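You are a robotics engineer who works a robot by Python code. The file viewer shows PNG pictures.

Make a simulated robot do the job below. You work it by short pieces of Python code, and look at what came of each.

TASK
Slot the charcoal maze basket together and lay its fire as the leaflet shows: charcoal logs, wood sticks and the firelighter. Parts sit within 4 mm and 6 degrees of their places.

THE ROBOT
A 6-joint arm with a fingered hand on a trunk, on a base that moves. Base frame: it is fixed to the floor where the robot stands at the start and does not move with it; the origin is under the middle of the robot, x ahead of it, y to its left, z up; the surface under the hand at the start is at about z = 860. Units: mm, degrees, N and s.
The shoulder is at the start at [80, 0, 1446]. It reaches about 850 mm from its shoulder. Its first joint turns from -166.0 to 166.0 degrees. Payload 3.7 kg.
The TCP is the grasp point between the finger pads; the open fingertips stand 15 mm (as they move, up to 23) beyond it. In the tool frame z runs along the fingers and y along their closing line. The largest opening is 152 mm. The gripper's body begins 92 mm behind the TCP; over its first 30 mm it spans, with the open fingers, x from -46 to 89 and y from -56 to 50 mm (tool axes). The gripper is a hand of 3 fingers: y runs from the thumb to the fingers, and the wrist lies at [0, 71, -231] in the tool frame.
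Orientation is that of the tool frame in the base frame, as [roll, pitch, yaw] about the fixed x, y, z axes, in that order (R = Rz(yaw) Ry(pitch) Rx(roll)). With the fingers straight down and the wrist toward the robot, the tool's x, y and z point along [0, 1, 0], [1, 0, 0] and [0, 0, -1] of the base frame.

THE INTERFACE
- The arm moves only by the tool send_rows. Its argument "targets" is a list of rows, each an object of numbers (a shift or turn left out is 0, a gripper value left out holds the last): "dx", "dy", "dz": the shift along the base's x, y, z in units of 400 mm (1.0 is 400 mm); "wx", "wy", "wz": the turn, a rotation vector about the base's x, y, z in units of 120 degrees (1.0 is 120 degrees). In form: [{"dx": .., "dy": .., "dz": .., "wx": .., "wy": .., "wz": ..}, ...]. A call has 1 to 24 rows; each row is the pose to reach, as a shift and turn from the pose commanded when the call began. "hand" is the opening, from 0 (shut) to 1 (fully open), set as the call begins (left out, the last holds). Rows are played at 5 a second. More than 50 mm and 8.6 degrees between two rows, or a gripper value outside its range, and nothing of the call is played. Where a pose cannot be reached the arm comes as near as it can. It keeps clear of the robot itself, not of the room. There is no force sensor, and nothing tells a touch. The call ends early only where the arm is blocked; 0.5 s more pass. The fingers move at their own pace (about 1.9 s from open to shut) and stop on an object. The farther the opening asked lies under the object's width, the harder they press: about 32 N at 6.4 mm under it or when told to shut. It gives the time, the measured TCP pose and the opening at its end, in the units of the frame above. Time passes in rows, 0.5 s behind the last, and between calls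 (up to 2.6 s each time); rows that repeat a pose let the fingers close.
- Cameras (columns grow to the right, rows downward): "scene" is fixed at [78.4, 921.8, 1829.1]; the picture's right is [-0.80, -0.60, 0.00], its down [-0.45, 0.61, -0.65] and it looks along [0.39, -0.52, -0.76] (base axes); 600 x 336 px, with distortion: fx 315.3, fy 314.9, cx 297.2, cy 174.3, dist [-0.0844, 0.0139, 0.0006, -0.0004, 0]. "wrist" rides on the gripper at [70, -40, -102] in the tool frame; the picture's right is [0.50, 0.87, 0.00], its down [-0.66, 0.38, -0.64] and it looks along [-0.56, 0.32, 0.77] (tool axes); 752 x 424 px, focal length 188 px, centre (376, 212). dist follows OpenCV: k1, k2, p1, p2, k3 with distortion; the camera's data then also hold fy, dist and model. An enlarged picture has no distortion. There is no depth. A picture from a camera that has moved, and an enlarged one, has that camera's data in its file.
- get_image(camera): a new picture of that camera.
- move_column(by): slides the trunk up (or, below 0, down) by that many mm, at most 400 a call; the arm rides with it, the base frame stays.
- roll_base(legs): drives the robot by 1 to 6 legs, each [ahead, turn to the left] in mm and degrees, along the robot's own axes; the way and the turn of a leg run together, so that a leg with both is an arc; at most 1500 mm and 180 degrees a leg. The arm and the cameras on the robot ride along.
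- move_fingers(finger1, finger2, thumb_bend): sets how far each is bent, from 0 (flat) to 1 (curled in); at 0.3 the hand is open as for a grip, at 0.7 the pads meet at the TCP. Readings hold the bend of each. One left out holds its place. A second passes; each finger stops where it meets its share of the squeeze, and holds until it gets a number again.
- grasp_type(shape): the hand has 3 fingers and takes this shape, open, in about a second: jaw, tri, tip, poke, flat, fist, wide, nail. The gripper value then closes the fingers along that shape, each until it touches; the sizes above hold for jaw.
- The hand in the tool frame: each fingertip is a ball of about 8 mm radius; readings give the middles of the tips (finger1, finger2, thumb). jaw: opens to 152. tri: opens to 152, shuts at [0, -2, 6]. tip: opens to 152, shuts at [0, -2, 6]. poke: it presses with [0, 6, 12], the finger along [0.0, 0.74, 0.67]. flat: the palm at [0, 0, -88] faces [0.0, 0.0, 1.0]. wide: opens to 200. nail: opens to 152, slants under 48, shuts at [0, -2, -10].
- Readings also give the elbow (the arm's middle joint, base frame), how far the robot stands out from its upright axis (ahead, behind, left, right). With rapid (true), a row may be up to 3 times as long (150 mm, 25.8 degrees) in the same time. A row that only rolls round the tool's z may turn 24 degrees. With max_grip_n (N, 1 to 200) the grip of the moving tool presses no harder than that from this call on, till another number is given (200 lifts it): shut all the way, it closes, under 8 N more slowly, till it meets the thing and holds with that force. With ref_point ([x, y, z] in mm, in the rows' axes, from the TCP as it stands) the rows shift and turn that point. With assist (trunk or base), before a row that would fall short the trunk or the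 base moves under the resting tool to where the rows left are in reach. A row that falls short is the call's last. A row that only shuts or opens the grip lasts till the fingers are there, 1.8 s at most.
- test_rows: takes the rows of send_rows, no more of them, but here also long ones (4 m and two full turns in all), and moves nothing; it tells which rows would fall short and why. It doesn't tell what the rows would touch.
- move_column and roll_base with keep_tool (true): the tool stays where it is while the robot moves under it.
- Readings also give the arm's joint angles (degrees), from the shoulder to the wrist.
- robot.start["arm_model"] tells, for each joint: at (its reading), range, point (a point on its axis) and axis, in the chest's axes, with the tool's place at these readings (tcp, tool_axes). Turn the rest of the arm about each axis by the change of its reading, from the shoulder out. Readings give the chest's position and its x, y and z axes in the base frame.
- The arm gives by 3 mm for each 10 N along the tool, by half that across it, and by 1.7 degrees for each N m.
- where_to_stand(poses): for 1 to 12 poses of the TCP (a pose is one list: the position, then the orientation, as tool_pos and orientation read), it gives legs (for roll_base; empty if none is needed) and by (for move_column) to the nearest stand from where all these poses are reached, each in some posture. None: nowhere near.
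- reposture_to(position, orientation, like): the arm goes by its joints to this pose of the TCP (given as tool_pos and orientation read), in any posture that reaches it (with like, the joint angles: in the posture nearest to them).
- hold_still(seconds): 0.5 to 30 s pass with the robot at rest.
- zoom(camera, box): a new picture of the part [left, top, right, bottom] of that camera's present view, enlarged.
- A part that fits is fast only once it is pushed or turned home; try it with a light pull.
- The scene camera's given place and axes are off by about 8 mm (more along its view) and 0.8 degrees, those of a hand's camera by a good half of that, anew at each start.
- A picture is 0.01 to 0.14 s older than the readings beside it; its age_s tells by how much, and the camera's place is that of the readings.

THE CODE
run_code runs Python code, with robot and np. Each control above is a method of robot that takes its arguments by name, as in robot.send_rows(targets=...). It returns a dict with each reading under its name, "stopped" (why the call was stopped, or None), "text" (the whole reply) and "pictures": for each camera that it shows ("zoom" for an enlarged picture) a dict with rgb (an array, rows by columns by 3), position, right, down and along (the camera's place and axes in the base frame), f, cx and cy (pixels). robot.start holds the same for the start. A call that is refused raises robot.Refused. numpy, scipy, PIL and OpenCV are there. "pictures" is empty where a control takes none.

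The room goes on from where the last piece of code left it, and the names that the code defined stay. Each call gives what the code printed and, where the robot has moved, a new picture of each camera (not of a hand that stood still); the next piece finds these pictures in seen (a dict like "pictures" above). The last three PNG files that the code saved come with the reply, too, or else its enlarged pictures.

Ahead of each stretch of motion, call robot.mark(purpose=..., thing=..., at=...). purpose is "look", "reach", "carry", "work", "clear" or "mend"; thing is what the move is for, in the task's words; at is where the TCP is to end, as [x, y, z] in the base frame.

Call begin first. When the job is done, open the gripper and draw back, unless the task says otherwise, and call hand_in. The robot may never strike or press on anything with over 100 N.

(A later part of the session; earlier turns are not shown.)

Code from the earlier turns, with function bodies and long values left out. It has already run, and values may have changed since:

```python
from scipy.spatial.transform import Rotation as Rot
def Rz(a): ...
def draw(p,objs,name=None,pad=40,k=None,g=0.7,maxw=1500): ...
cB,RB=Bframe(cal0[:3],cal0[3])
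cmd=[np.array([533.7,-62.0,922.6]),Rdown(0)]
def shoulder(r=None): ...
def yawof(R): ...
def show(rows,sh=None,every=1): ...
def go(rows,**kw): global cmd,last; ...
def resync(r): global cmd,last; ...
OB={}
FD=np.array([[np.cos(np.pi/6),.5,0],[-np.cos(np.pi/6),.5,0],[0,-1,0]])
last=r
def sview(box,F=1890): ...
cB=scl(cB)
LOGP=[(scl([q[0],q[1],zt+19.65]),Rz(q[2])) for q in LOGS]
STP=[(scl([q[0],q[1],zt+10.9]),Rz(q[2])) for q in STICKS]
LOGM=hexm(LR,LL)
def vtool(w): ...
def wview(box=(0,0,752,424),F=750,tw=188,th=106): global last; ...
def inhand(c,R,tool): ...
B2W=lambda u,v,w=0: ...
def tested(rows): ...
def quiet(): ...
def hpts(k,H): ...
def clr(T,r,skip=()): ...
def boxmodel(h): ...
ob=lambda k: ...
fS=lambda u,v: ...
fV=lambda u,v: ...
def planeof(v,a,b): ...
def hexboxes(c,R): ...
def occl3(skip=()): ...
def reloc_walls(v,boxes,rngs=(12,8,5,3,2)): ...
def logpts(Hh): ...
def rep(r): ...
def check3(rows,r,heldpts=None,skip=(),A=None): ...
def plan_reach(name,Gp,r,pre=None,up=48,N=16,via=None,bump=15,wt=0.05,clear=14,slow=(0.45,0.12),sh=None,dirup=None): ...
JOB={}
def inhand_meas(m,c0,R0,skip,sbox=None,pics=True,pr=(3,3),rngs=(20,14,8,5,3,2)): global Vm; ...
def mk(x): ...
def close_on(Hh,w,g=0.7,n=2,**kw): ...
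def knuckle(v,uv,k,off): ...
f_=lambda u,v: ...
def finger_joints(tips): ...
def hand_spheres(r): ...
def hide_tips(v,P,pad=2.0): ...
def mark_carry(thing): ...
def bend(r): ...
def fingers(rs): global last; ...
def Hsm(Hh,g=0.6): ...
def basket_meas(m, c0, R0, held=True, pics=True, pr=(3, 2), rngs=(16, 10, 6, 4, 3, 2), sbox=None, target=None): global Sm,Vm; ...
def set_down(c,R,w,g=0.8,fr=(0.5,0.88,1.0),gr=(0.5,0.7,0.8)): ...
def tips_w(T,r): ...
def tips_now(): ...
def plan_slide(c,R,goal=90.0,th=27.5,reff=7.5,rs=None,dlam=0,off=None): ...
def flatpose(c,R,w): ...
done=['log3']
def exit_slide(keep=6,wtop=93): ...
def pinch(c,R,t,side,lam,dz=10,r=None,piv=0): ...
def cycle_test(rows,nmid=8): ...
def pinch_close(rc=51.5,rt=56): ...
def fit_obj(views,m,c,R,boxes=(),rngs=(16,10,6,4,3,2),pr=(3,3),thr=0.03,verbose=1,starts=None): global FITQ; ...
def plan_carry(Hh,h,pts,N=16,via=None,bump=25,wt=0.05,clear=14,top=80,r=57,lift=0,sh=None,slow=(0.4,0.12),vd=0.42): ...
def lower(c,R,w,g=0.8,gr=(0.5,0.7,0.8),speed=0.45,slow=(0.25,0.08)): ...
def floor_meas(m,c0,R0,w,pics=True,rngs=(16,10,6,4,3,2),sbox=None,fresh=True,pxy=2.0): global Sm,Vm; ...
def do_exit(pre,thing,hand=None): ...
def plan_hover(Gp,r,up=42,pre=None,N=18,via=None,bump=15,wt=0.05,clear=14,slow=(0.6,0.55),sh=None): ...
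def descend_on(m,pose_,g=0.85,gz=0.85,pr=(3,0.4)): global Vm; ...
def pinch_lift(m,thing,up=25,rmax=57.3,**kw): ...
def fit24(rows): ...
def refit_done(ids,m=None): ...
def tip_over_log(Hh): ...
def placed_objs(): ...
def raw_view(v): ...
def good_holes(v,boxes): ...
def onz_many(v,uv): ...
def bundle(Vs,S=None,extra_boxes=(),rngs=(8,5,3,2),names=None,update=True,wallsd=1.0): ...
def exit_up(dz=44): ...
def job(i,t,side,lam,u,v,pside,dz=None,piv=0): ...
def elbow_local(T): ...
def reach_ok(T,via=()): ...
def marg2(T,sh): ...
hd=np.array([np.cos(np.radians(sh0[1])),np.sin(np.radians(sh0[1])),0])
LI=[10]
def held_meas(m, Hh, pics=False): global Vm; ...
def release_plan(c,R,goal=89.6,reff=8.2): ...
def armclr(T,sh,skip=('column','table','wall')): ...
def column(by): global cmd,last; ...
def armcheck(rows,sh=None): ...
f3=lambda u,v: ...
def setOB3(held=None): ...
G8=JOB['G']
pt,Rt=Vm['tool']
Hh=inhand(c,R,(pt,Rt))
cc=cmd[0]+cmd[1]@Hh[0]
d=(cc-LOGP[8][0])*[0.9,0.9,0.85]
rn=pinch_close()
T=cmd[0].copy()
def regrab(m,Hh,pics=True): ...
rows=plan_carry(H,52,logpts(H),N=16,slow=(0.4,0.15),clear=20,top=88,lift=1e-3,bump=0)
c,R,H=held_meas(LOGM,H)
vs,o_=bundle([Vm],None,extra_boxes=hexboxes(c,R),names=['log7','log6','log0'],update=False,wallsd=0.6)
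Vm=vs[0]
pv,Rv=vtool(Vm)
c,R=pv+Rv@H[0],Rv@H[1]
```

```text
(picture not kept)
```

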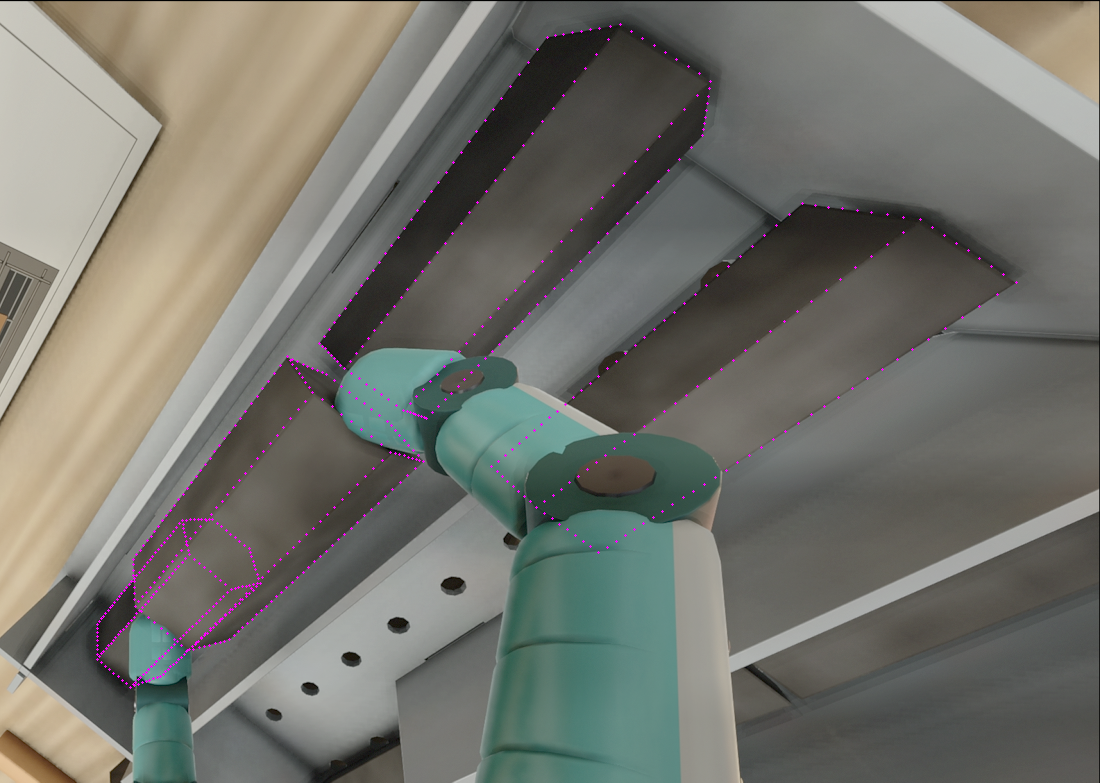

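```python
cmd=[cmd[0]+[2.4,1.8,3.4],cmd[1]]
JOB['u']=0; JOB['v']=74.6
wl=50.5-tip_over_log(H)[:,2].min(); print(wl)
tgt=B2W(0,74.6,wl); d=(tgt-c)*[0.9,0.9,1]; e=RB.T@Rot.from_matrix(JOB['Rp']@R.T).as_rotvec(); dR=Rot.from_rotvec(RB@(e*[0.5,0.7,0.8])).as_matrix(); T=(c+d+dR@(cmd[0]-c),dR@cmd[1])
rows=[(cmd[0]+(T[0]-cmd[0])*[1,1,f],T[1]) for f in(0.1,0.35,0.65,0.9,1.0)]; setOB3('log8'); check3([(p+pv-cmd[0],R_) for p,R_ in rows],56.5,logpts(H),A=(pv,Rv))
go(rows)
c,R,H=held_meas(LOGM,H)
vs,o_=bundle([Vm],None,extra_boxes=hexboxes(c,R),names=['log7','log6','log0'],update=False,wallsd=0.6); Vm=vs[0]; pv,Rv=vtool(Vm); c,R=pv+Rv@H[0],Rv@H[1]; print(RB.T@(c-cB),tips_w((pv,Rv),56))
draw(Vm,o_[6:]+[(LOGM,c,R)],'a.png',pad=150,maxw=1100,g=0.55);
```

```text
35.24815219784456
clear: 8h:log7 2h:log7 2h:log7 2h:log7 2log6
t 255.0 pos [750.2   7.9 949.2] err [0.73 0.36 0.97] rot [0.08 0.29 0.25] w 82.7 stop None
  r [55.42 56.27 57.3 ] z [6.4 5.9 6. ] q [ 71.   0. 113.  62. -86. 118.]
obj corr [-0.07  0.06  0.34 -1.   -0.18 -0.03] score 140 n 158 inl 0.97
moved in the grip [-0.07  0.06  0.34]
n 340 med 0.33 inl 0.81 sd 
cam corr [ 0.99 -0.43 -0.18  0.01  0.16  0.1 ]
vision-cmd [-0.79 -0.17  0.97] object uvw [-1.13 73.79 35.63] rot [-0.51  0.26  0.25]
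holes [5]
n 429 med 0.2 inl 0.85 sd 
cam [ 0.76 -0.68 -0.24  0.07  0.12  0.06]
walls {'L1': [-0.0, 0.1, -0.1, -0.1], 'L2': [-0.0, -0.0, 0.0, 0.0], 'E1': [0.0, -0.1, -0.1, 0.0], 'E2': [-0.0, -0.0, -0.1, -0.0], 'D1': [-0.0, -0.2, 0.1, 0.0], 'D2': [0.3, -0.1, -0.1, -0.1]}
  log7 [89.  74.5 20. ] yaw 1.5
  log6 [-89.1  73.7  20. ] yaw -1.3
  log0 [89.9 -0.1 20. ] yaw 0.5
[-1.1  73.69 35.6 ] [[ 47.34  73.23  50.9 ]
 [-49.66  73.28  50.63]
 [ -1.23 148.54  88.03]]
at 255 s; pictures: scene, wrist, z.png, a.png
```

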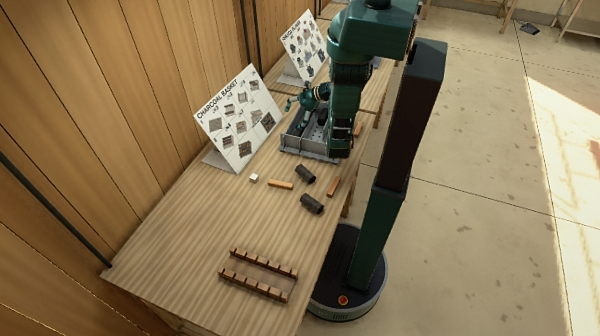

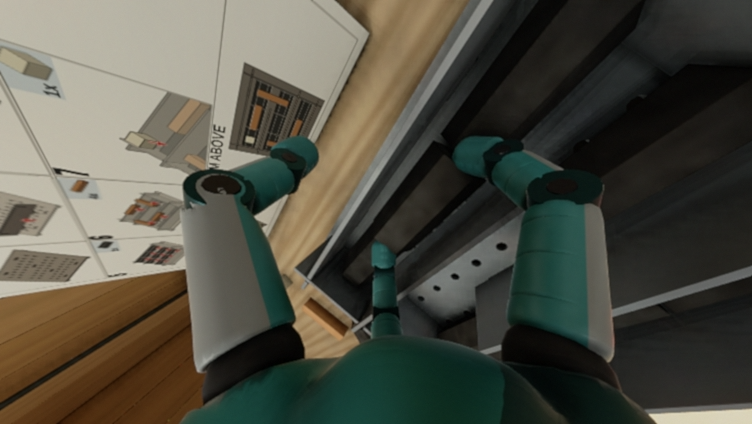

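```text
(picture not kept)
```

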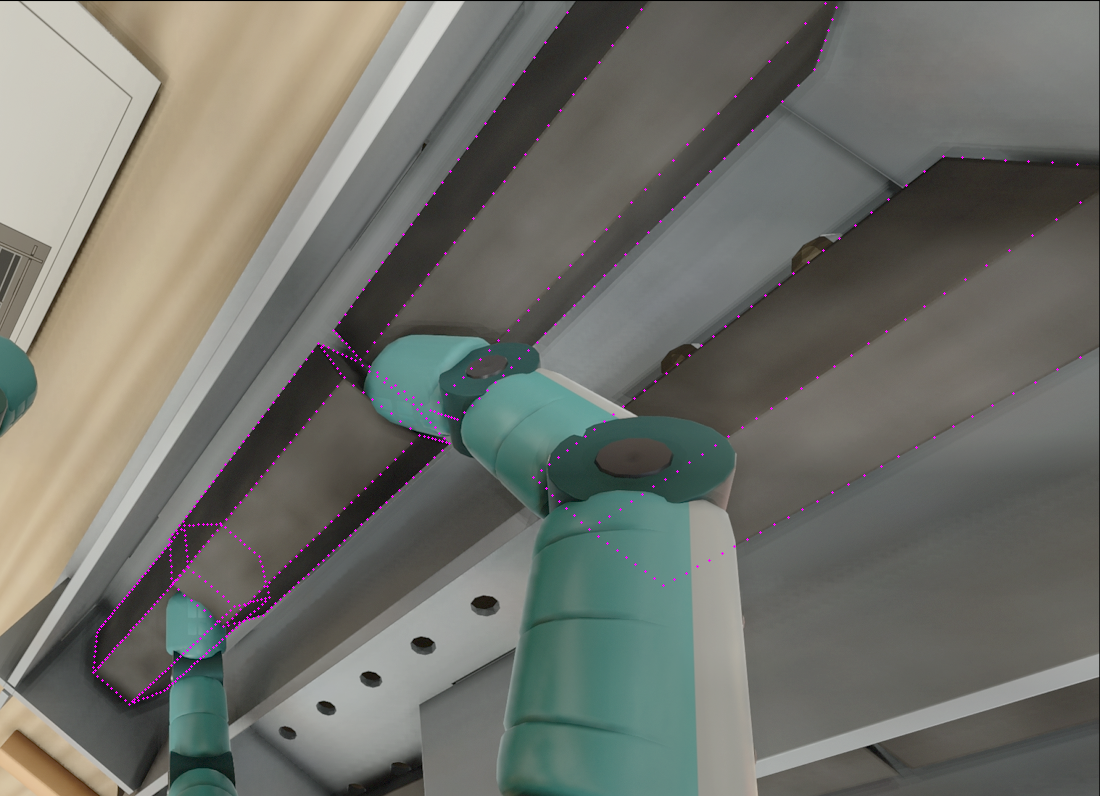

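```python
robot.mark(purpose='clear',thing='charcoal log',at=(cmd[0]+[0,0,85]).tolist())
fingers([59,59,None])
c,R=floor_meas(LOGM,c,R,20,rngs=(24,16,10,6,4,3,2),pics=False)
LOGP[8]=flatpose(c,R,20); done.append('log8')
vs,o_=bundle([Vm],sview([275,95,350,170]),names=['log8','log7','log6','log0'],wallsd=0.6); draw(vs[0],o_[6:],'a.png',pad=150,maxw=1100,g=0.55);
```

```text
t 256.2 pos [749.9   7.7 948.7] err [0.43 0.16 0.47] rot [-0.08  0.13  0.35] w 80.2 stop None
  r [51.96 53.23 57.3 ] z [6.1 5.2 6. ] q [ 71.   0. 113.  62. -85. 117.]
  bend [0.47, 0.46, 0.44]
n 341 med 0.32 inl 0.81 sd 
cam corr [ 0.44 -0.39  0.53  0.05  0.1   0.01]
vision-cmd [-0.94 -0.29  0.48]
obj corr [-0.13  2.39 -0.06  0.06 -0.05 -1.47] score 124 n 145 inl 0.93
object uvw [-0.96 71.3  19.94] rot [-0.06  0.02 -1.27]
holes [4]
n 996 med 0.16 inl 0.9 sd 
cam [ 0.37 -0.44  0.5   0.08  0.08 -0.01]
walls {'L1': [-0.2, 0.0, -0.0, -0.0], 'L2': [-0.0, 0.0, 0.0, 0.0], 'E1': [0.0, -0.0, 0.0, -0.0], 'E2': [-0.0, -0.0, -0.0, -0.0], 'D1': [-0.0, -0.1, 0.1, 0.0], 'D2': [0.3, -0.1, -0.1, -0.1]}
  log8 [-0.9 71.3 20. ] yaw -1.3
  log7 [88.8 74.6 20. ] yaw 1.3
  log6 [-89.6  73.8  20. ] yaw -1.0
  log0 [90. -0. 20.] yaw 0.6
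at 256 s; pictures: scene, wrist, z.png, a.png
```

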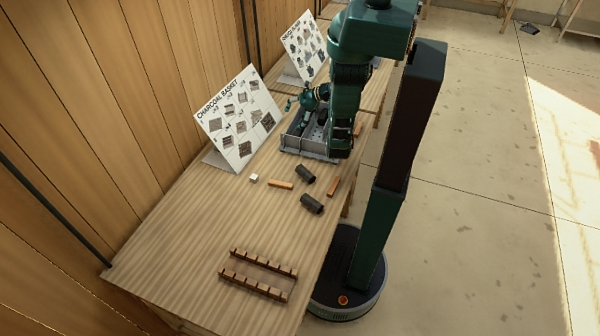

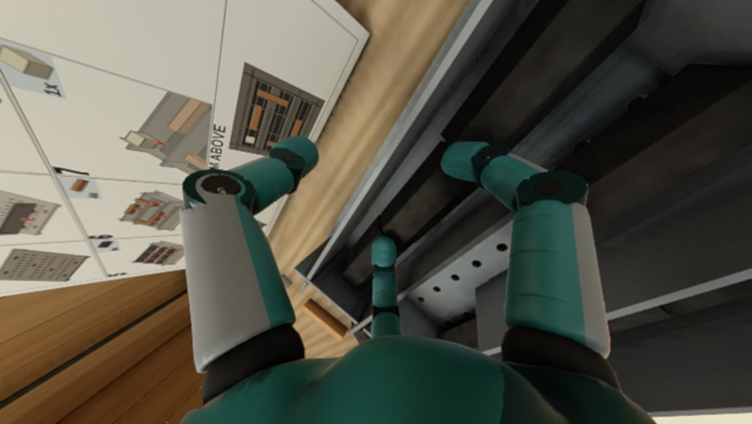

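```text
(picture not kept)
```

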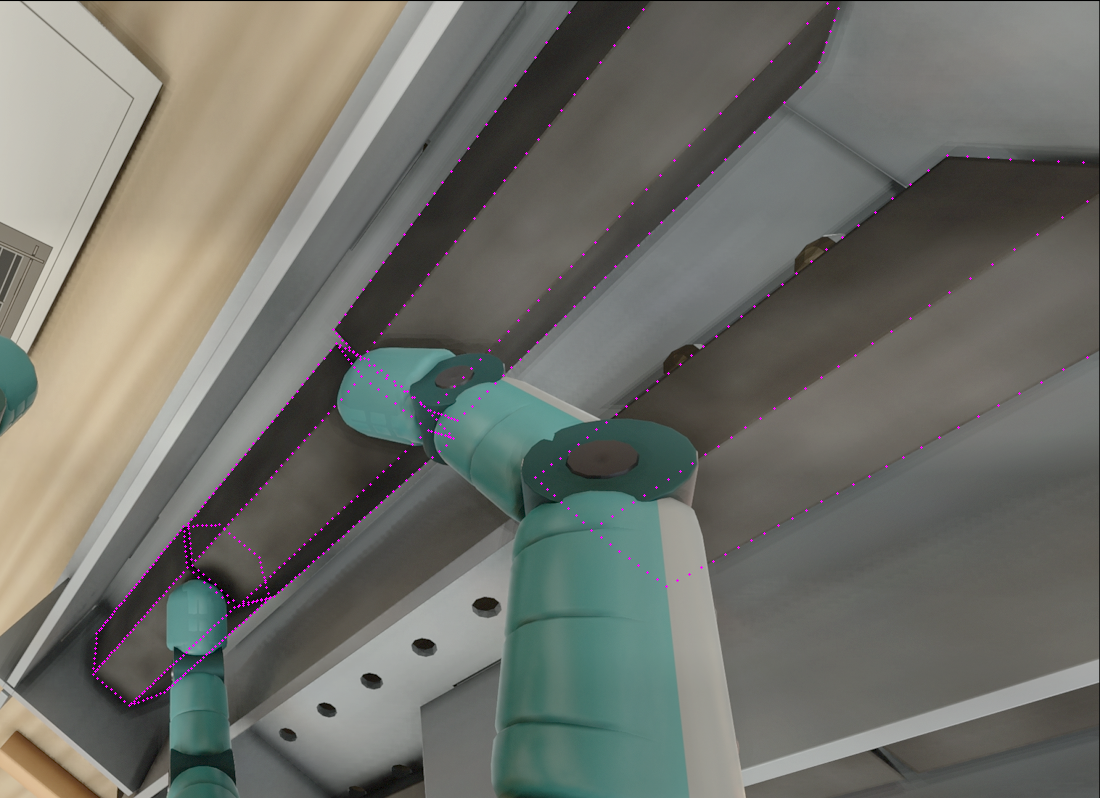

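```python
def sidegrasp(c,R,single,side,lean=0,dz=2,r=23.5,xo=0):
    # three-finger grasp across the object's y; the single finger stands on its +y*side; lean raises the single finger
    y=R[:,1]*side; up=R[:,2]; l=np.radians(lean); n=y*np.cos(l)+up*np.sin(l); z=-up*np.cos(l)+y*np.sin(l)
    nt=FD[single]; zt_=np.array([0,0,1.]); Rt=np.stack([n,np.cross(z,n),z],1)@np.stack([nt,np.cross(zt_,nt),zt_],1).T
    return c+up*dz+R[:,0]*xo-Rt@(nt*r/4+[0,0,6]),Rt
RV=RB@Rz(90)
STT={'far':(B2W(0,74,51),RB),'near':(B2W(0,-74,51),RB),'right':(B2W(95.3,37,51),RV),'left':(B2W(-95.3,-37,51),RV)}
sh0=shoulder(); sh0=(sh0[0]+[0,0,85],sh0[1]); LI[0]=0; setOB3()
def opts(fn,sh,ups,skip,r):
    out=[]
    for t in range(3):
        for side in(1,-1):
            P=fn(t,side); m=[marg2((P[0]+[0,0,z],P[1]),sh) for z in ups]; mm=min(x[0] for x in m)
            if mm>3: out.append('t%d%+d psi%.0f m%.0f J%.0f c%.0f'%(t,side,yawof(P[1]),mm,m[0][1],clr(P,r,skip=skip+('table','log4','log5'))[0]))
    return ' | '.join(out)
for b in(180,215):
    shb=(sh0[0]-hd*b,sh0[1]); print('=== back',b)
    for i in range(4):
        for lam in(0,17): print(' stick',i,'pinch',lam,opts(lambda t,s:pinch(*STP[i],t,s,lam,0,r=64),shb,(0,45),('stick%d'%i,),72))
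        print(' stick',i,'side   ',opts(lambda t,s:sidegrasp(*STP[i],t,s),shb,(0,45),('stick%d'%i,),32))
    for k in('far','near'):
        for lam in(0,17): print(' place',k,lam,opts(lambda t,s:pinch(*STT[k],t,s,lam,0,r=64),shb,(0,50),(),69))
    for k in('right','left'): print(' place',k,opts(lambda t,s:sidegrasp(*STT[k],t,s,dz=5),shb,(0,50),(),27))
LI[0]=10
```

```text
=== back 180
 stick 0 pinch 0 t0-1 psi-129 m31 J136 c25 | t1+1 psi171 m39 J-126 c23 | t2+1 psi-69 m19 J87 c19 | t2-1 psi111 m14 J-79 c22
 stick 0 pinch 17 t0-1 psi-129 m21 J150 c25 | t1+1 psi171 m32 J-138 c22 | t2+1 psi-69 m15 J75 c18 | t2-1 psi111 m9 J-69 c23
 stick 0 side    t0-1 psi-129 m24 J143 c52 | t1+1 psi171 m35 J-132 c49 | t2+1 psi-69 m16 J82 c46 | t2-1 psi111 m11 J-75 c51
 stick 1 pinch 0 
 stick 1 pinch 17 t0-1 psi131 m7 J-105 c29 | t1-1 psi-109 m4 J114 c29
 stick 1 side    
 stick 2 pinch 0 
 stick 2 pinch 17 
 stick 2 side    
 stick 3 pinch 0 t0-1 psi135 m4 J166 c18 | t1+1 psi75 m34 J-104 c-22 | t2+1 psi-165 m33 J103 c-24 | t2-1 psi15 m4 J-61 c18
 stick 3 pinch 17 t1+1 psi75 m33 J-111 c-26 | t2+1 psi-165 m27 J89 c-26
 stick 3 side    t1+1 psi75 m35 J-110 c-8 | t2+1 psi-165 m29 J100 c-8 | t2-1 psi15 m4 J-56 c-6
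 place far 0 t0-1 psi137 m18 J-151 c-7 | t1-1 psi-103 m9 J75 c-7 | t2+1 psi-163 m24 J134 c3
 place far 17 t0-1 psi137 m17 J-150 c2 | t1+1 psi77 m25 J-83 c2 | t2+1 psi-163 m38 J121 c2
 place near 0 t1+1 psi77 m13 J-100 c-7 | t2+1 psi-163 m29 J127 c-3
 place near 17 t1+1 psi77 m21 J-99 c2 | t2+1 psi-163 m30 J113 c2
 place right t0-1 psi-133 m5 J87 c-8 | t1+1 psi167 m13 J156 c-8 | t2-1 psi107 m20 J-122 c-0
 place left t0-1 psi-133 m15 J112 c-7 | t2-1 psi107 m18 J-116 c1
=== back 215
 stick 0 pinch 0 t0-1 psi-129 m32 J135 c25 | t1+1 psi171 m40 J-126 c23 | t2+1 psi-69 m22 J83 c19 | t2-1 psi111 m18 J-78 c22
 stick 0 pinch 17 t0-1 psi-129 m23 J149 c25 | t1+1 psi171 m31 J-139 c22 | t2+1 psi-69 m13 J71 c18 | t2-1 psi111 m8 J-65 c23
 stick 0 side    t0-1 psi-129 m26 J142 c52 | t1+1 psi171 m34 J-133 c49 | t2+1 psi-69 m18 J80 c46 | t2-1 psi111 m15 J-73 c51
 stick 1 pinch 0 
 stick 1 pinch 17 t0+1 psi-49 m4 J49 c55 | t0-1 psi131 m7 J-108 c29 | t1-1 psi-109 m12 J117 c29
 stick 1 side    t0-1 psi131 m7 J-95 c58 | t1-1 psi-109 m4 J104 c50
 stick 2 pinch 0 
 stick 2 pinch 17 
 stick 2 side    
 stick 3 pinch 0 t1+1 psi75 m26 J-99 c-22 | t2+1 psi-165 m28 J106 c-24 | t2-1 psi15 m4 J-56 c18
 stick 3 pinch 17 t1+1 psi75 m37 J-105 c-26 | t2+1 psi-165 m29 J91 c-26
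 stick 3 side    t1+1 psi75 m34 J-105 c-8 | t1-1 psi-105 m5 J50 c-6 | t2+1 psi-165 m33 J103 c-8 | t2-1 psi15 m5 J-49 c-6
 place far 0 t0-1 psi137 m21 J-147 c-7 | t1-1 psi-103 m4 J72 c-7 | t2+1 psi-163 m12 J133 c3
 place far 17 t0-1 psi137 m12 J-145 c2 | t1+1 psi77 m16 J-78 c2 | t2+1 psi-163 m27 J121 c2
 place near 0 t0-1 psi137 m6 J-165 c3 | t1+1 psi77 m14 J-96 c-7 | t2+1 psi-163 m32 J129 c-3
 place near 17 t0-1 psi137 m5 J-163 c2 | t1+1 psi77 m21 J-96 c2 | t2+1 psi-163 m33 J116 c2
 place right t1+1 psi167 m11 J158 c-8 | t2-1 psi107 m8 J-115 c-0
 place left t0-1 psi-133 m19 J114 c-7 | t2-1 psi107 m19 J-114 c1
at 256 s; pictures: none, as the robot has not moved
```

```python
from PIL import Image
p=robot.get_image(camera='wrist'); Image.fromarray(p['pictures']['wrist']['rgb']).save('a.png')
p=robot.get_image(camera='scene'); Image.fromarray(p['pictures']['scene']['rgb']).resize((1200,672),Image.LANCZOS).save('b.png')
p=robot.zoom(camera='scene',box=[230,80,380,210]); Image.fromarray(p['pictures']['zoom']['rgb']).save('c.png')
```

```text
at 256 s; pictures: a.png, b.png, c.png
```

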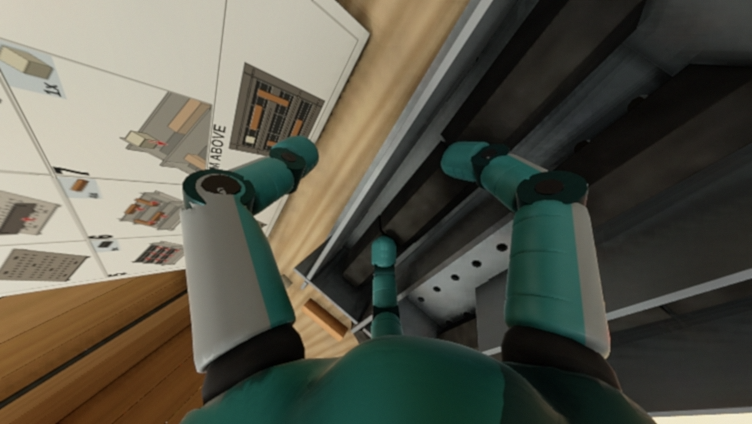

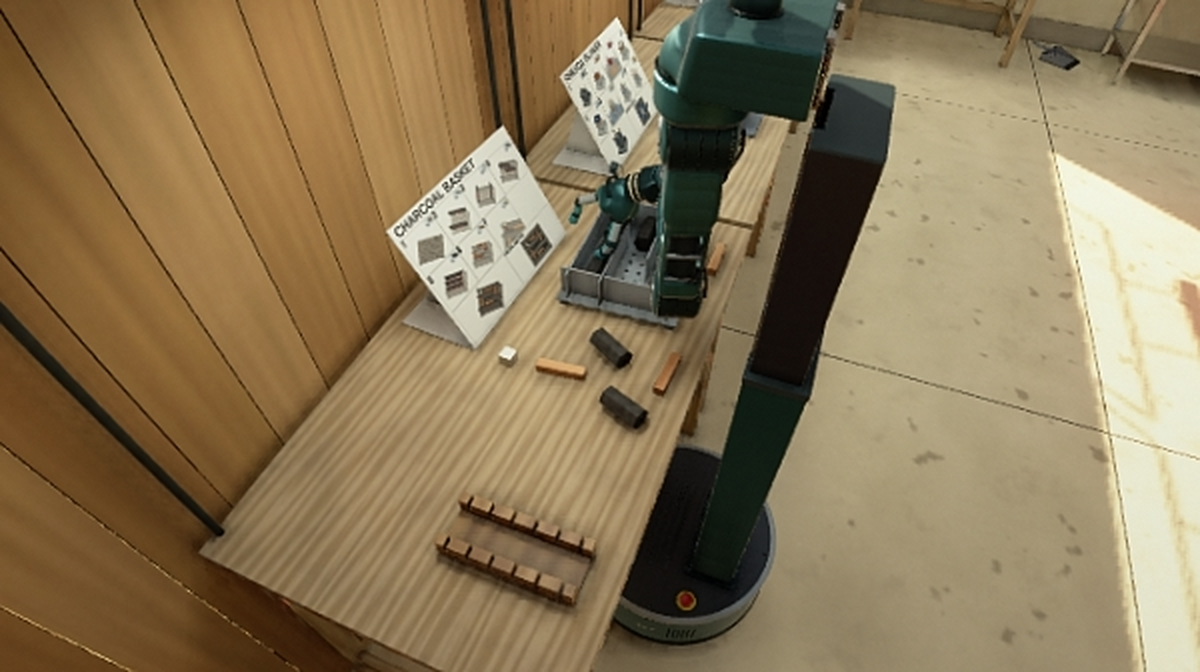

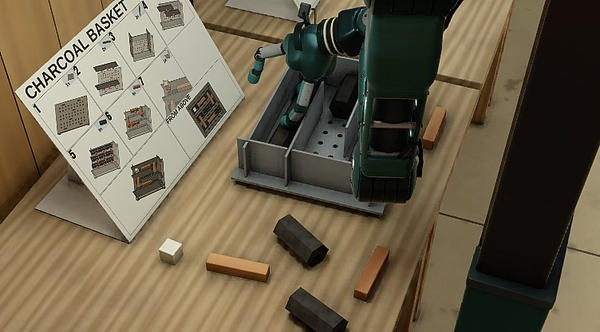

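```python
robot.mark(purpose='clear',thing='charcoal log',at=(cmd[0]+[0,0,85]).tolist())
column(85)
print(cmd[0]); print(last['text'])
```

```text
t 257.8 pos [ 749.8    9.7 1032.6] err [ 0.33  2.16 -0.63] rot [ 0.2  -0.1   0.26] w 85.3 stop None
  r [59.05 60.09 57.3 ] z [5.9 5.9 6. ] q [ 72.   0. 113.  62. -86. 117.]
  chest moved 83.70000000000005
[ 749.47    7.54 1033.23]
time: 257.8
tool_pos: [749.8, 9.7, 1032.6]
orientation: [-153.2, -0.1, -72.7]
width: 85.3
shape: fingers
bend: [0.43, 0.43, 0.44]
fingertips: [[51.1, 29.6, 5.9], [-52.3, 29.6, 5.9], [-0.2, -57.3, 6.0]]
joint angles: [71.5, 0.0, 0.0, 112.8, 62.4, -85.5, 117.2]
elbow: [452.0, 174.3, 1137.1]
trunk travel left (down, up): [-839.0, 1.0]
robot x, y, heading: [352.9, 181.7, 14.5]
stands out: [403.0, 268.0, 304.0, 364.0]
chest position: [354.2, 182.2, 1477.7]
chest axes: [[0.9672, 0.254, 0.0001], [-0.254, 0.9672, 0.0001], [0.0, -0.0001, 1.0]]
at 258 s; pictures: scene, wrist
```

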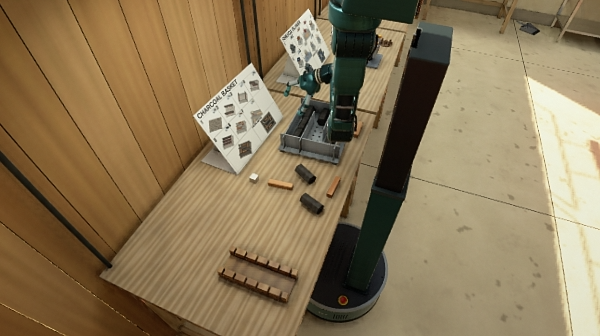

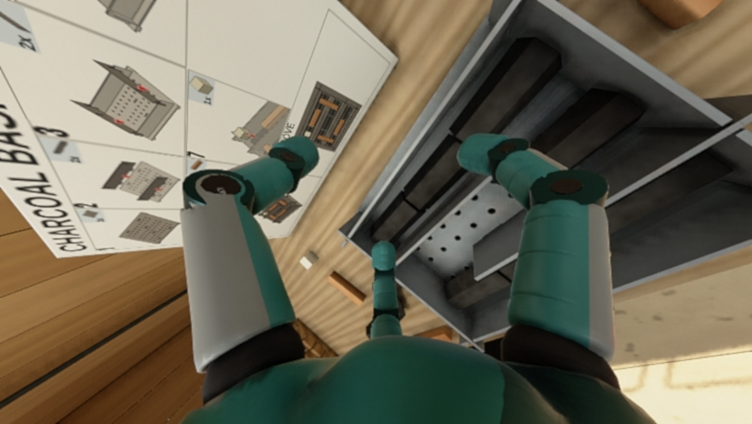

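```python
Vm=wview((0,0,752,370))
Vm=reloc_walls(Vm,occl3(()))
print('vision-cmd',RB.T@(vtool(Vm)[0]-cmd[0]))
out=bundle([Vm],sview([275,95,350,170]),names=['log6','log8','log7','log0'],wallsd=0.6,update=False)
```

```text
n 568 med 0.28 inl 0.8 sd 
cam corr [ 0.71  1.32 -0.5  -0.13  0.1   0.07]
vision-cmd [-1.84 -0.65 -0.14]
holes [5]
n 1483 med 0.17 inl 0.93 sd 
cam [ 0.74  0.73 -0.46 -0.05  0.09  0.04]
walls {'L1': [-0.2, -0.0, -0.0, -0.0], 'L2': [-0.1, -0.2, 0.0, 0.1], 'E1': [0.0, -0.0, 0.0, 0.0], 'E2': [0.2, 0.2, -0.1, -0.0], 'D1': [0.0, 0.1, 0.0, 0.0], 'D2': [0.2, 0.0, 0.1, 0.0]}
  log6 [-91.7  73.4  20. ] yaw -1.3
  log8 [-0.7 71.3 20. ] yaw -1.4
  log7 [89.  74.5 20. ] yaw 1.2
  log0 [90.  -0.1 20. ] yaw 0.4
at 258 s; pictures: 3485_zoom.png, 3486_zoom.png, 3487_zoom.png
```

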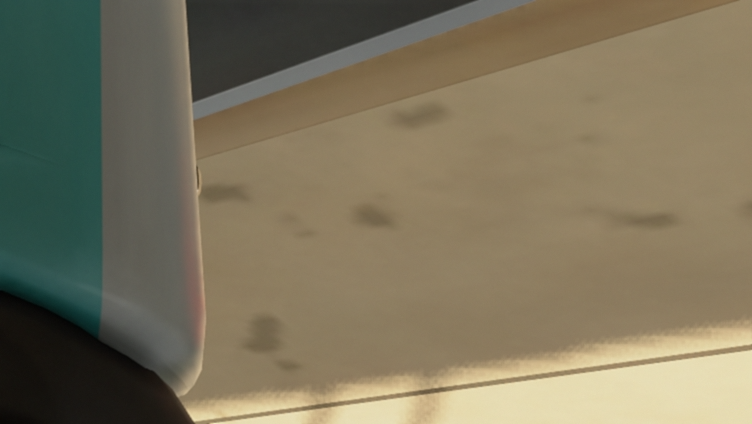

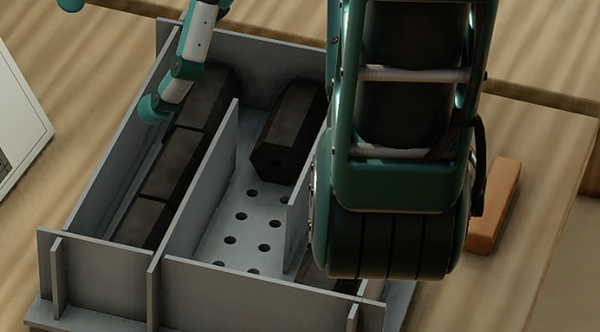

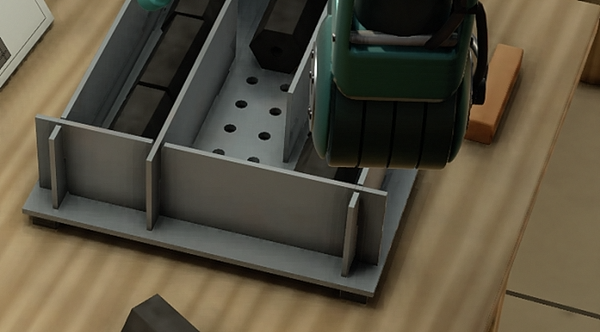

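```python
G4=pinch(*LOGP[4],2,1,17,7)
robot.mark(purpose='reach',thing='charcoal log',at=G4[0].round(1).tolist())
r=robot.roll_base(legs=[[-210,0]]); resync(r); print(r['text'])
```

```text
time: 260.0
tool_pos: [541.9, -45.6, 1034.9]
orientation: [-153.1, -0.1, -72.7]
width: 85.4
shape: fingers
bend: [0.43, 0.43, 0.44]
fingertips: [[51.1, 29.6, 5.9], [-52.3, 29.6, 5.9], [-0.2, -57.3, 6.0]]
joint angles: [71.5, 0.1, 0.0, 112.9, 62.4, -85.5, 117.3]
elbow: [245.4, 117.3, 1135.5]
trunk travel left (down, up): [-839.0, 1.0]
robot x, y, heading: [149.6, 126.6, 14.7]
stands out: [401.0, 268.0, 304.0, 364.0]
chest position: [145.8, 127.6, 1478.6]
chest axes: [[0.9676, 0.2525, 0.002], [-0.2525, 0.9676, 0.0001], [-0.002, -0.0006, 1.0]]
at 260 s; pictures: scene, wrist
```

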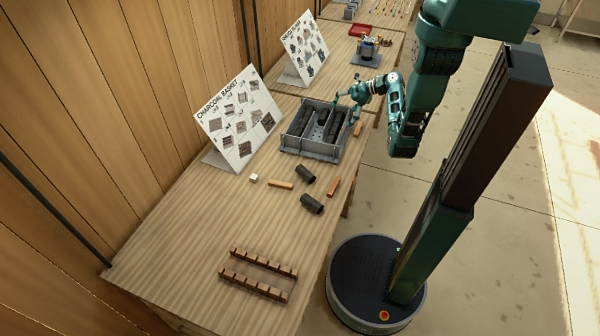

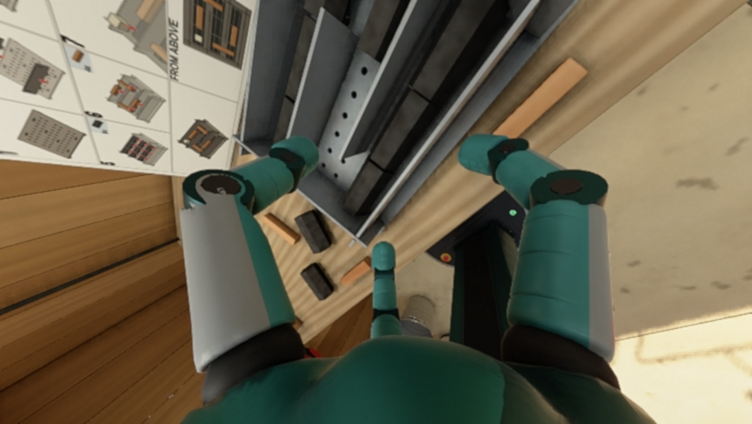

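```python
p=robot.get_image(camera='wrist'); print(p['text']); 
if 'tool_pos' in p: resync(p)
Vm=wview((0,0,752,370))
Vm=reloc_walls(Vm,occl3(()),rngs=(20,12,8,5,3,2))
print('vision-cmd',RB.T@(vtool(Vm)[0]-cmd[0]), np.degrees(Rot.from_matrix(vtool(Vm)[1]@cmd[1].T).as_rotvec()))
Sm=sview([275,95,350,170])
out=bundle([Vm],Sm,names=['log6','log8','log7','log0','log1','log2','log3'],wallsd=0.6,update=False)
draw(Sm,out[1][6:],'b.png',pad=120,maxw=900,g=0.55)
```

```text
taken
n 587 med 0.36 inl 0.84 sd 
cam corr [ 2.58 -1.17 -0.79  0.11  0.09  0.04]
vision-cmd [ 0.67 -0.23 -0.41] [-0.02  0.18 -0.04]
holes [6]
n 2176 med 0.17 inl 0.91 sd 
cam [ 1.97 -0.7  -0.55 -0.01 -0.05 -0.02]
walls {'L1': [-0.3, -0.0, 0.0, -0.0], 'L2': [-0.2, 0.1, -0.1, -0.1], 'E1': [0.0, 0.0, 0.0, 0.1], 'E2': [0.3, 0.3, -0.2, -0.0], 'D1': [0.2, 0.2, 0.0, 0.1], 'D2': [-0.0, -0.1, -0.2, 0.1]}
  log6 [-91.5  73.3  20. ] yaw -1.1
  log8 [-0.9 71.2 20. ] yaw -1.3
  log7 [89.1 74.6 20. ] yaw 1.2
  log0 [90.2 -0.1 20. ] yaw 0.4
  log1 [-88.2 -74.2  20. ] yaw 0.3
  log2 [  2.6 -73.6  20. ] yaw -0.5
  log3 [ 91.  -73.1  20. ] yaw 0.6
at 260 s; pictures: b.png
```

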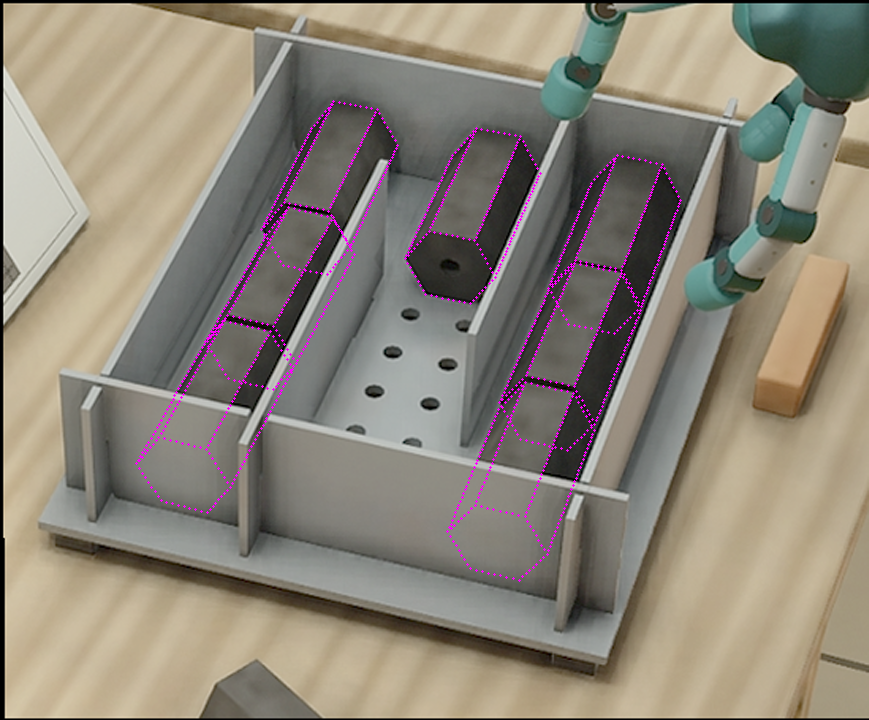

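```python
out=bundle([Vm],Sm,names=['log6','log8','log7','log0','log1','log2','log3'],wallsd=0.6,update=True); quiet()
setOB3(); print(OB['column'])
print(LOGP[4][0],LOGP[5][0])
job(4,2,1,17,-58,0,1,dz=7)
rows=plan_reach('log4',JOB['G'],57)
show(rows,every=2); cycle_test(rows)
```

```text
holes [6]
n 2176 med 0.17 inl 0.91 sd 
cam [ 1.97 -0.7  -0.55 -0.01 -0.05 -0.02]
walls {'L1': [-0.3, -0.0, 0.0, -0.0], 'L2': [-0.2, 0.1, -0.1, -0.1], 'E1': [0.0, 0.0, 0.0, 0.1], 'E2': [0.3, 0.3, -0.2, -0.0], 'D1': [0.2, 0.2, 0.0, 0.1], 'D2': [-0.0, -0.1, -0.2, 0.1]}
  log6 [-91.5  73.3  20. ] yaw -1.1
  log8 [-0.9 71.2 20. ] yaw -1.3
  log7 [89.1 74.6 20. ] yaw 1.2
  log0 [90.2 -0.1 20. ] yaw 0.4
  log1 [-88.2 -74.2  20. ] yaw 0.3
  log2 [  2.6 -73.6  20. ] yaw -0.5
  log3 [ 91.  -73.1  20. ] yaw 0.6
(array([ 208.72,  145.2 , 1000.  ]), array([[ 0.97, -0.25,  0.  ],
       [ 0.25,  0.97,  0.  ],
       [ 0.  ,  0.  ,  1.  ]]), array([ 90., 125., 700.]))
[555.36 224.44 880.22] [449.97 331.24 880.28]
psi pick -105 place -163
free: {'len': 315.6, 'rot': 58.5, 'tilt': 26.9, 'clear': 13.6, 'ends': 18.6, 'mid': 13.6, 'jm': 25.3}
12 rows
clear: 55L2 48L2 41L2 39L2 27E1 25E1 40E1 31log4 16log4 0log4 -2log4 -2log4
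0 [ 545.  -20. 1031.] T [ 113. -160.] yaw -158 tilt 26 (array([ 68.,  -1., 114.,  62., -87., 117.]), 28)
2 [ 554.   64. 1017.] T [143. -82.] yaw -143 tilt 24 (array([ 56.,  -3., 115.,  61., -89., 114.]), 26)
4 [ 559.  150. 1002.] T [170.   1.] yaw -127 tilt 21 (array([ 40.,  -4., 114.,  59., -89., 113.]), 26)
6 [562. 233. 969.] T [194.  79.] yaw -112 tilt 18 (array([ 24.,  -1., 105.,  56., -87., 108.]), 28)
8 [562. 249. 937.] T [199.  95.] yaw -105 tilt 17 (array([ 20.,   1.,  96.,  56., -86., 101.]), 29)
10 [562. 249. 908.] T [199.  95.] yaw -105 tilt 17 (array([ 20.,   1.,  90.,  57., -83.,  96.]), 32)
11 [562. 249. 901.] T [199.  95.] yaw -105 tilt 17 (array([ 20.,   1.,  88.,  57., -82.,  95.]), 33)
free: {'len': 245.3, 'rot': 57.7, 'tilt': 17.0, 'clear': 12.1, 'ends': 12.1, 'mid': 13.7, 'jm': 26.0}
[25, 28, 33, 33, 26, 26, 27, 29, 33, 36, 40, 39, 36, 49, 45, 34, 38]
every row is in reach
fingertips at the last pose, as now bent (base frame): [[646.0, 22.0, 911.0], [618.0, 109.0, 958.0], [715.0, 78.0, 957.0]]
at 260 s; pictures: scene, wrist, z.png
```

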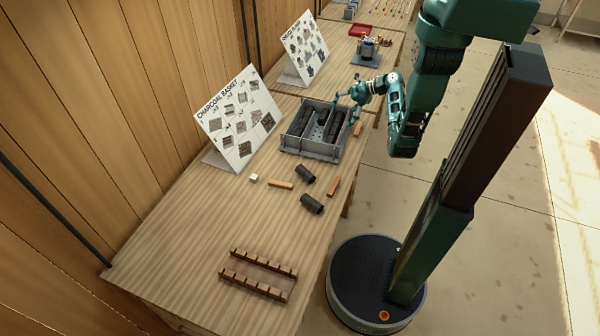

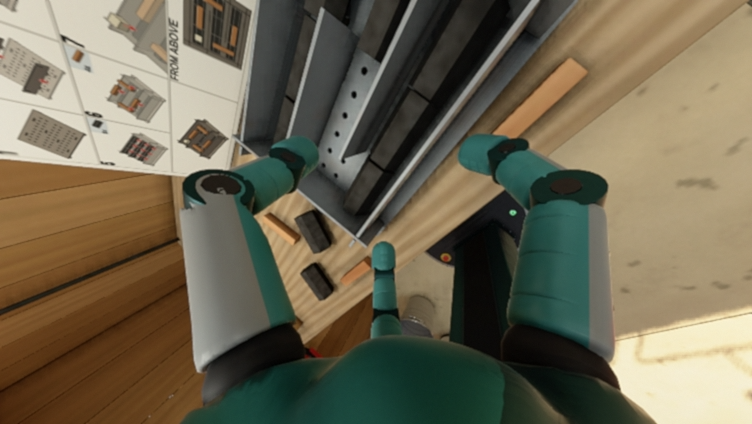

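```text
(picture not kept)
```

```python
_s4=setOB3
def setOB3(held=None):
    _s4(held); x,y,h=last['robot x, y, heading']; OB['column']=(np.array([x,y,1000.])+Rz(h)@[-149,0,0],Rz(h),OB['column'][2])
rows=plan_reach('log4',JOB['G'],66); tested(rows); armcheck(rows)
robot.mark(purpose='reach',thing='charcoal log',at=JOB['G'][0].tolist())
go(rows,hand=116/152)
H=inhand_meas(LOGM,*LOGP[4],('log4',))
```

```text
free: {'len': 317.0, 'rot': 58.4, 'tilt': 26.9, 'clear': 13.7, 'ends': 21.3, 'mid': 13.7, 'jm': 25.8}
12 rows
clear: 54L2 46L2 40L2 39L2 28E1 24E1 37E1 32log4 18log4 7log4 6log4 6log4
arm clear 96 fat
t 262.7 pos [564.8 250.1 899.5] err [ 2.82  1.04 -1.8 ] rot [-0.24 -0.05  0.04] w 112.0 stop None
  r [66.   66.65 65.5 ] z [5.6 5.7 5.4] q [ 20.   1.  88.  56. -81.  95.]
obj corr [ 0.28  0.55  0.37 -0.03 -0.18  0.02] score 141 n 191 inl 0.84
in hand - plan [-1.47  0.14 -2.15] (object axes [-1.47 -0.76  2.02] ) rot [0.2  0.2  0.01]
at 263 s; pictures: scene, wrist, a.png
```

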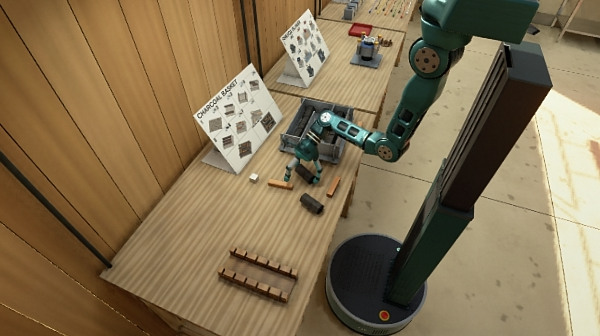

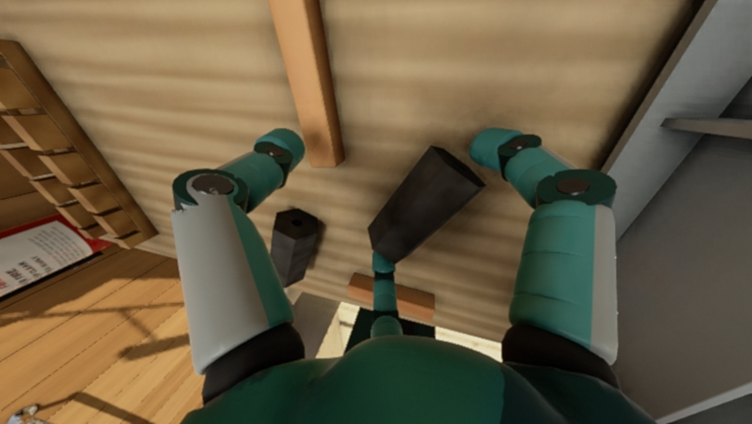

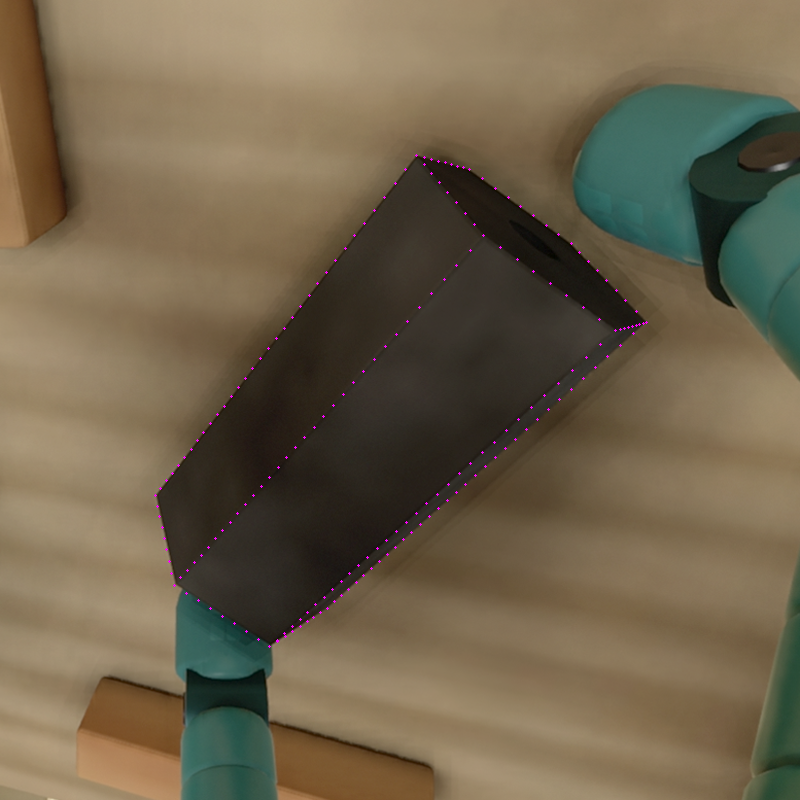

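```python
cmd[0]=cmd[0]+[2.0,0.6,-1.9]
H=pinch_lift(LOGM,'charcoal log',up=30,rc=51.5,rt=59)
print(last['fingertips'])
```

```text
t 263.7 pos [564.6 250.2 899.3] err [ 0.62  0.54 -0.1 ] rot [-0.24 -0.05  0.04] w 86.2 stop None
  r [56.88 55.81 60.  ] z [5.8 5.7 5.7] q [ 20.   1.  88.  56. -81.  95.]
  bend [0.45, 0.45, 0.44]
obj corr [ 2.41  1.67  0.39  0.48 -0.7  -1.25] score 123 n 165 inl 0.89
in hand - plan [ 1.12 -1.27 -2.16] (object axes [1.12 0.59 2.44] ) rot [ 0.9  -0.12 -1.21]
t 264.7 pos [563.1 248.5 929.3] err [-0.88 -1.16 -0.1 ] rot [-0.27 -0.15 -0.06] w 86.2 stop None
  r [56.88 54.87 60.  ] z [5.8 6.  5.7] q [ 20.   1.  95.  56. -85. 100.]
obj corr [-0.2  -1.23 -0.09  0.03 -0.18 -0.03] score 131 n 162 inl 0.90
in hand - plan [ 1.1  -1.27 -2.07] (object axes [1.1  0.61 2.35] ) rot [ 1.11  0.06 -1.21]
[[49.4, 28.2, 5.8], [-48.0, 26.6, 6.0], [-0.4, -60.0, 5.7]]
at 265 s; pictures: scene, wrist, z.png, a.png
```

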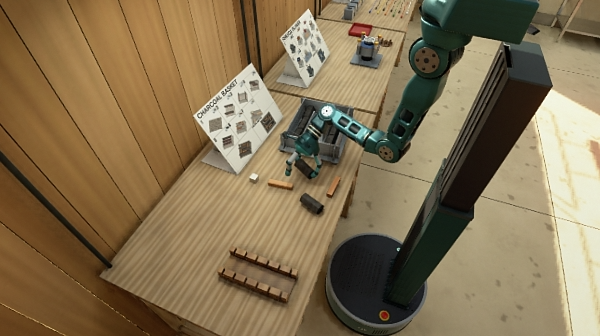

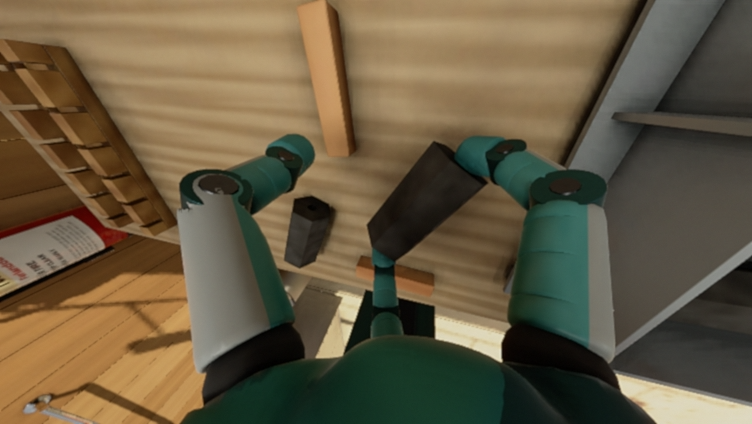

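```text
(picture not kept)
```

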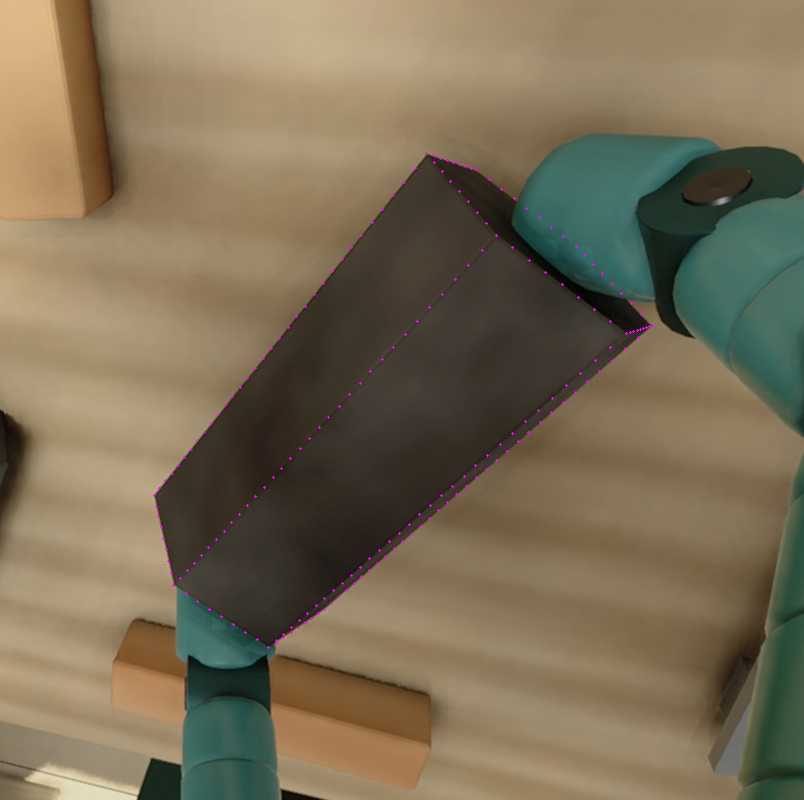

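```python
rr=np.array([56.5,56.5,60])
rows=plan_carry(H,14,logpts(H),N=14,clear=20,top=86,r=rr,lift=0,bump=25)
show(rows,every=2); tested(rows); armcheck(rows)
```

```text
Traceback (most recent call last):
  File "code192", line 2, in <module>
    rows=plan_carry(H,14,logpts(H),N=14,clear=20,top=86,r=rr,lift=0,bump=25)
  File "code138", line 4, in plan_carry
    D=plan_free(A,Tu,held=pts,r=r,clear=clear,vin=-UP,vout=UP if lift==0 else None,N=N,bump=bump,via=via,wt=wt,sh=sh)
  File "code42", line 6, in plan_free
    qa=sol(A) if qa is None else qa; qb=sol(B); HP,HR=handpts(r)
                                                      ~~~~~~~^^^
  File "code26", line 33, in handpts
    P+=[e*r+[0,0,z],e*(r*0.75+20)+[0,0,z-22],e*(r*0.45+33)+[0,0,-45]]; Rr+=[10,10,11]
        ~~~^~~~~~~~
ValueError: setting an array element with a sequence. The requested array has an inhomogeneous shape after 1 dimensions. The detected shape was (3,) + inhomogeneous part.
at 265 s; pictures: none, as the robot has not moved
```

```python
rows=plan_carry(H,14,logpts(H),N=14,clear=20,top=86,r=58,lift=0,bump=25)
show(rows,every=2); tested(rows); armcheck(rows)
```

```text
free: {'len': 274.1, 'rot': 56.5, 'tilt': 17.0, 'clear': 16.0, 'ends': 16.0, 'mid': 19.8, 'jm': 29.7}
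13 rows
clear: 35h:table 40D1 34h:D1 23h:E1 25h:E1 24h:E1 24h:E1 29h:D1 23h:D2 13h:D2 6E1 5E1 5E1
0 [566. 246. 948.] T [203.  91.] yaw -109 tilt 17 (array([ 21.,  -0., 100.,  55., -84., 106.]), 31)
2 [ 597.  198. 1005.] T [219.  37.] yaw -124 tilt 17 (array([ 26.,   2., 111.,  51., -85., 121.]), 30)
4 [ 632.  123. 1015.] T [234. -45.] yaw -140 tilt 17 (array([ 35.,   6., 108.,  47., -81., 126.]), 34)
6 [ 661.   52. 1010.] T [ 243. -121.] yaw -156 tilt 16 (array([ 40.,  10., 102.,  42., -73., 132.]), 40)
8 [664.  43. 989.] T [ 244. -130.] yaw -161 tilt 16 (array([ 40.,   9.,  99.,  39., -66., 133.]), 39)
10 [664.  43. 952.] T [ 244. -130.] yaw -161 tilt 16 (array([ 40.,   8.,  91.,  42., -60., 128.]), 44)
12 [664.  43. 933.] T [ 244. -130.] yaw -161 tilt 16 (array([ 40.,   8.,  87.,  44., -57., 124.]), 48)
arm clear 129 L2
at 265 s; pictures: scene, wrist
```

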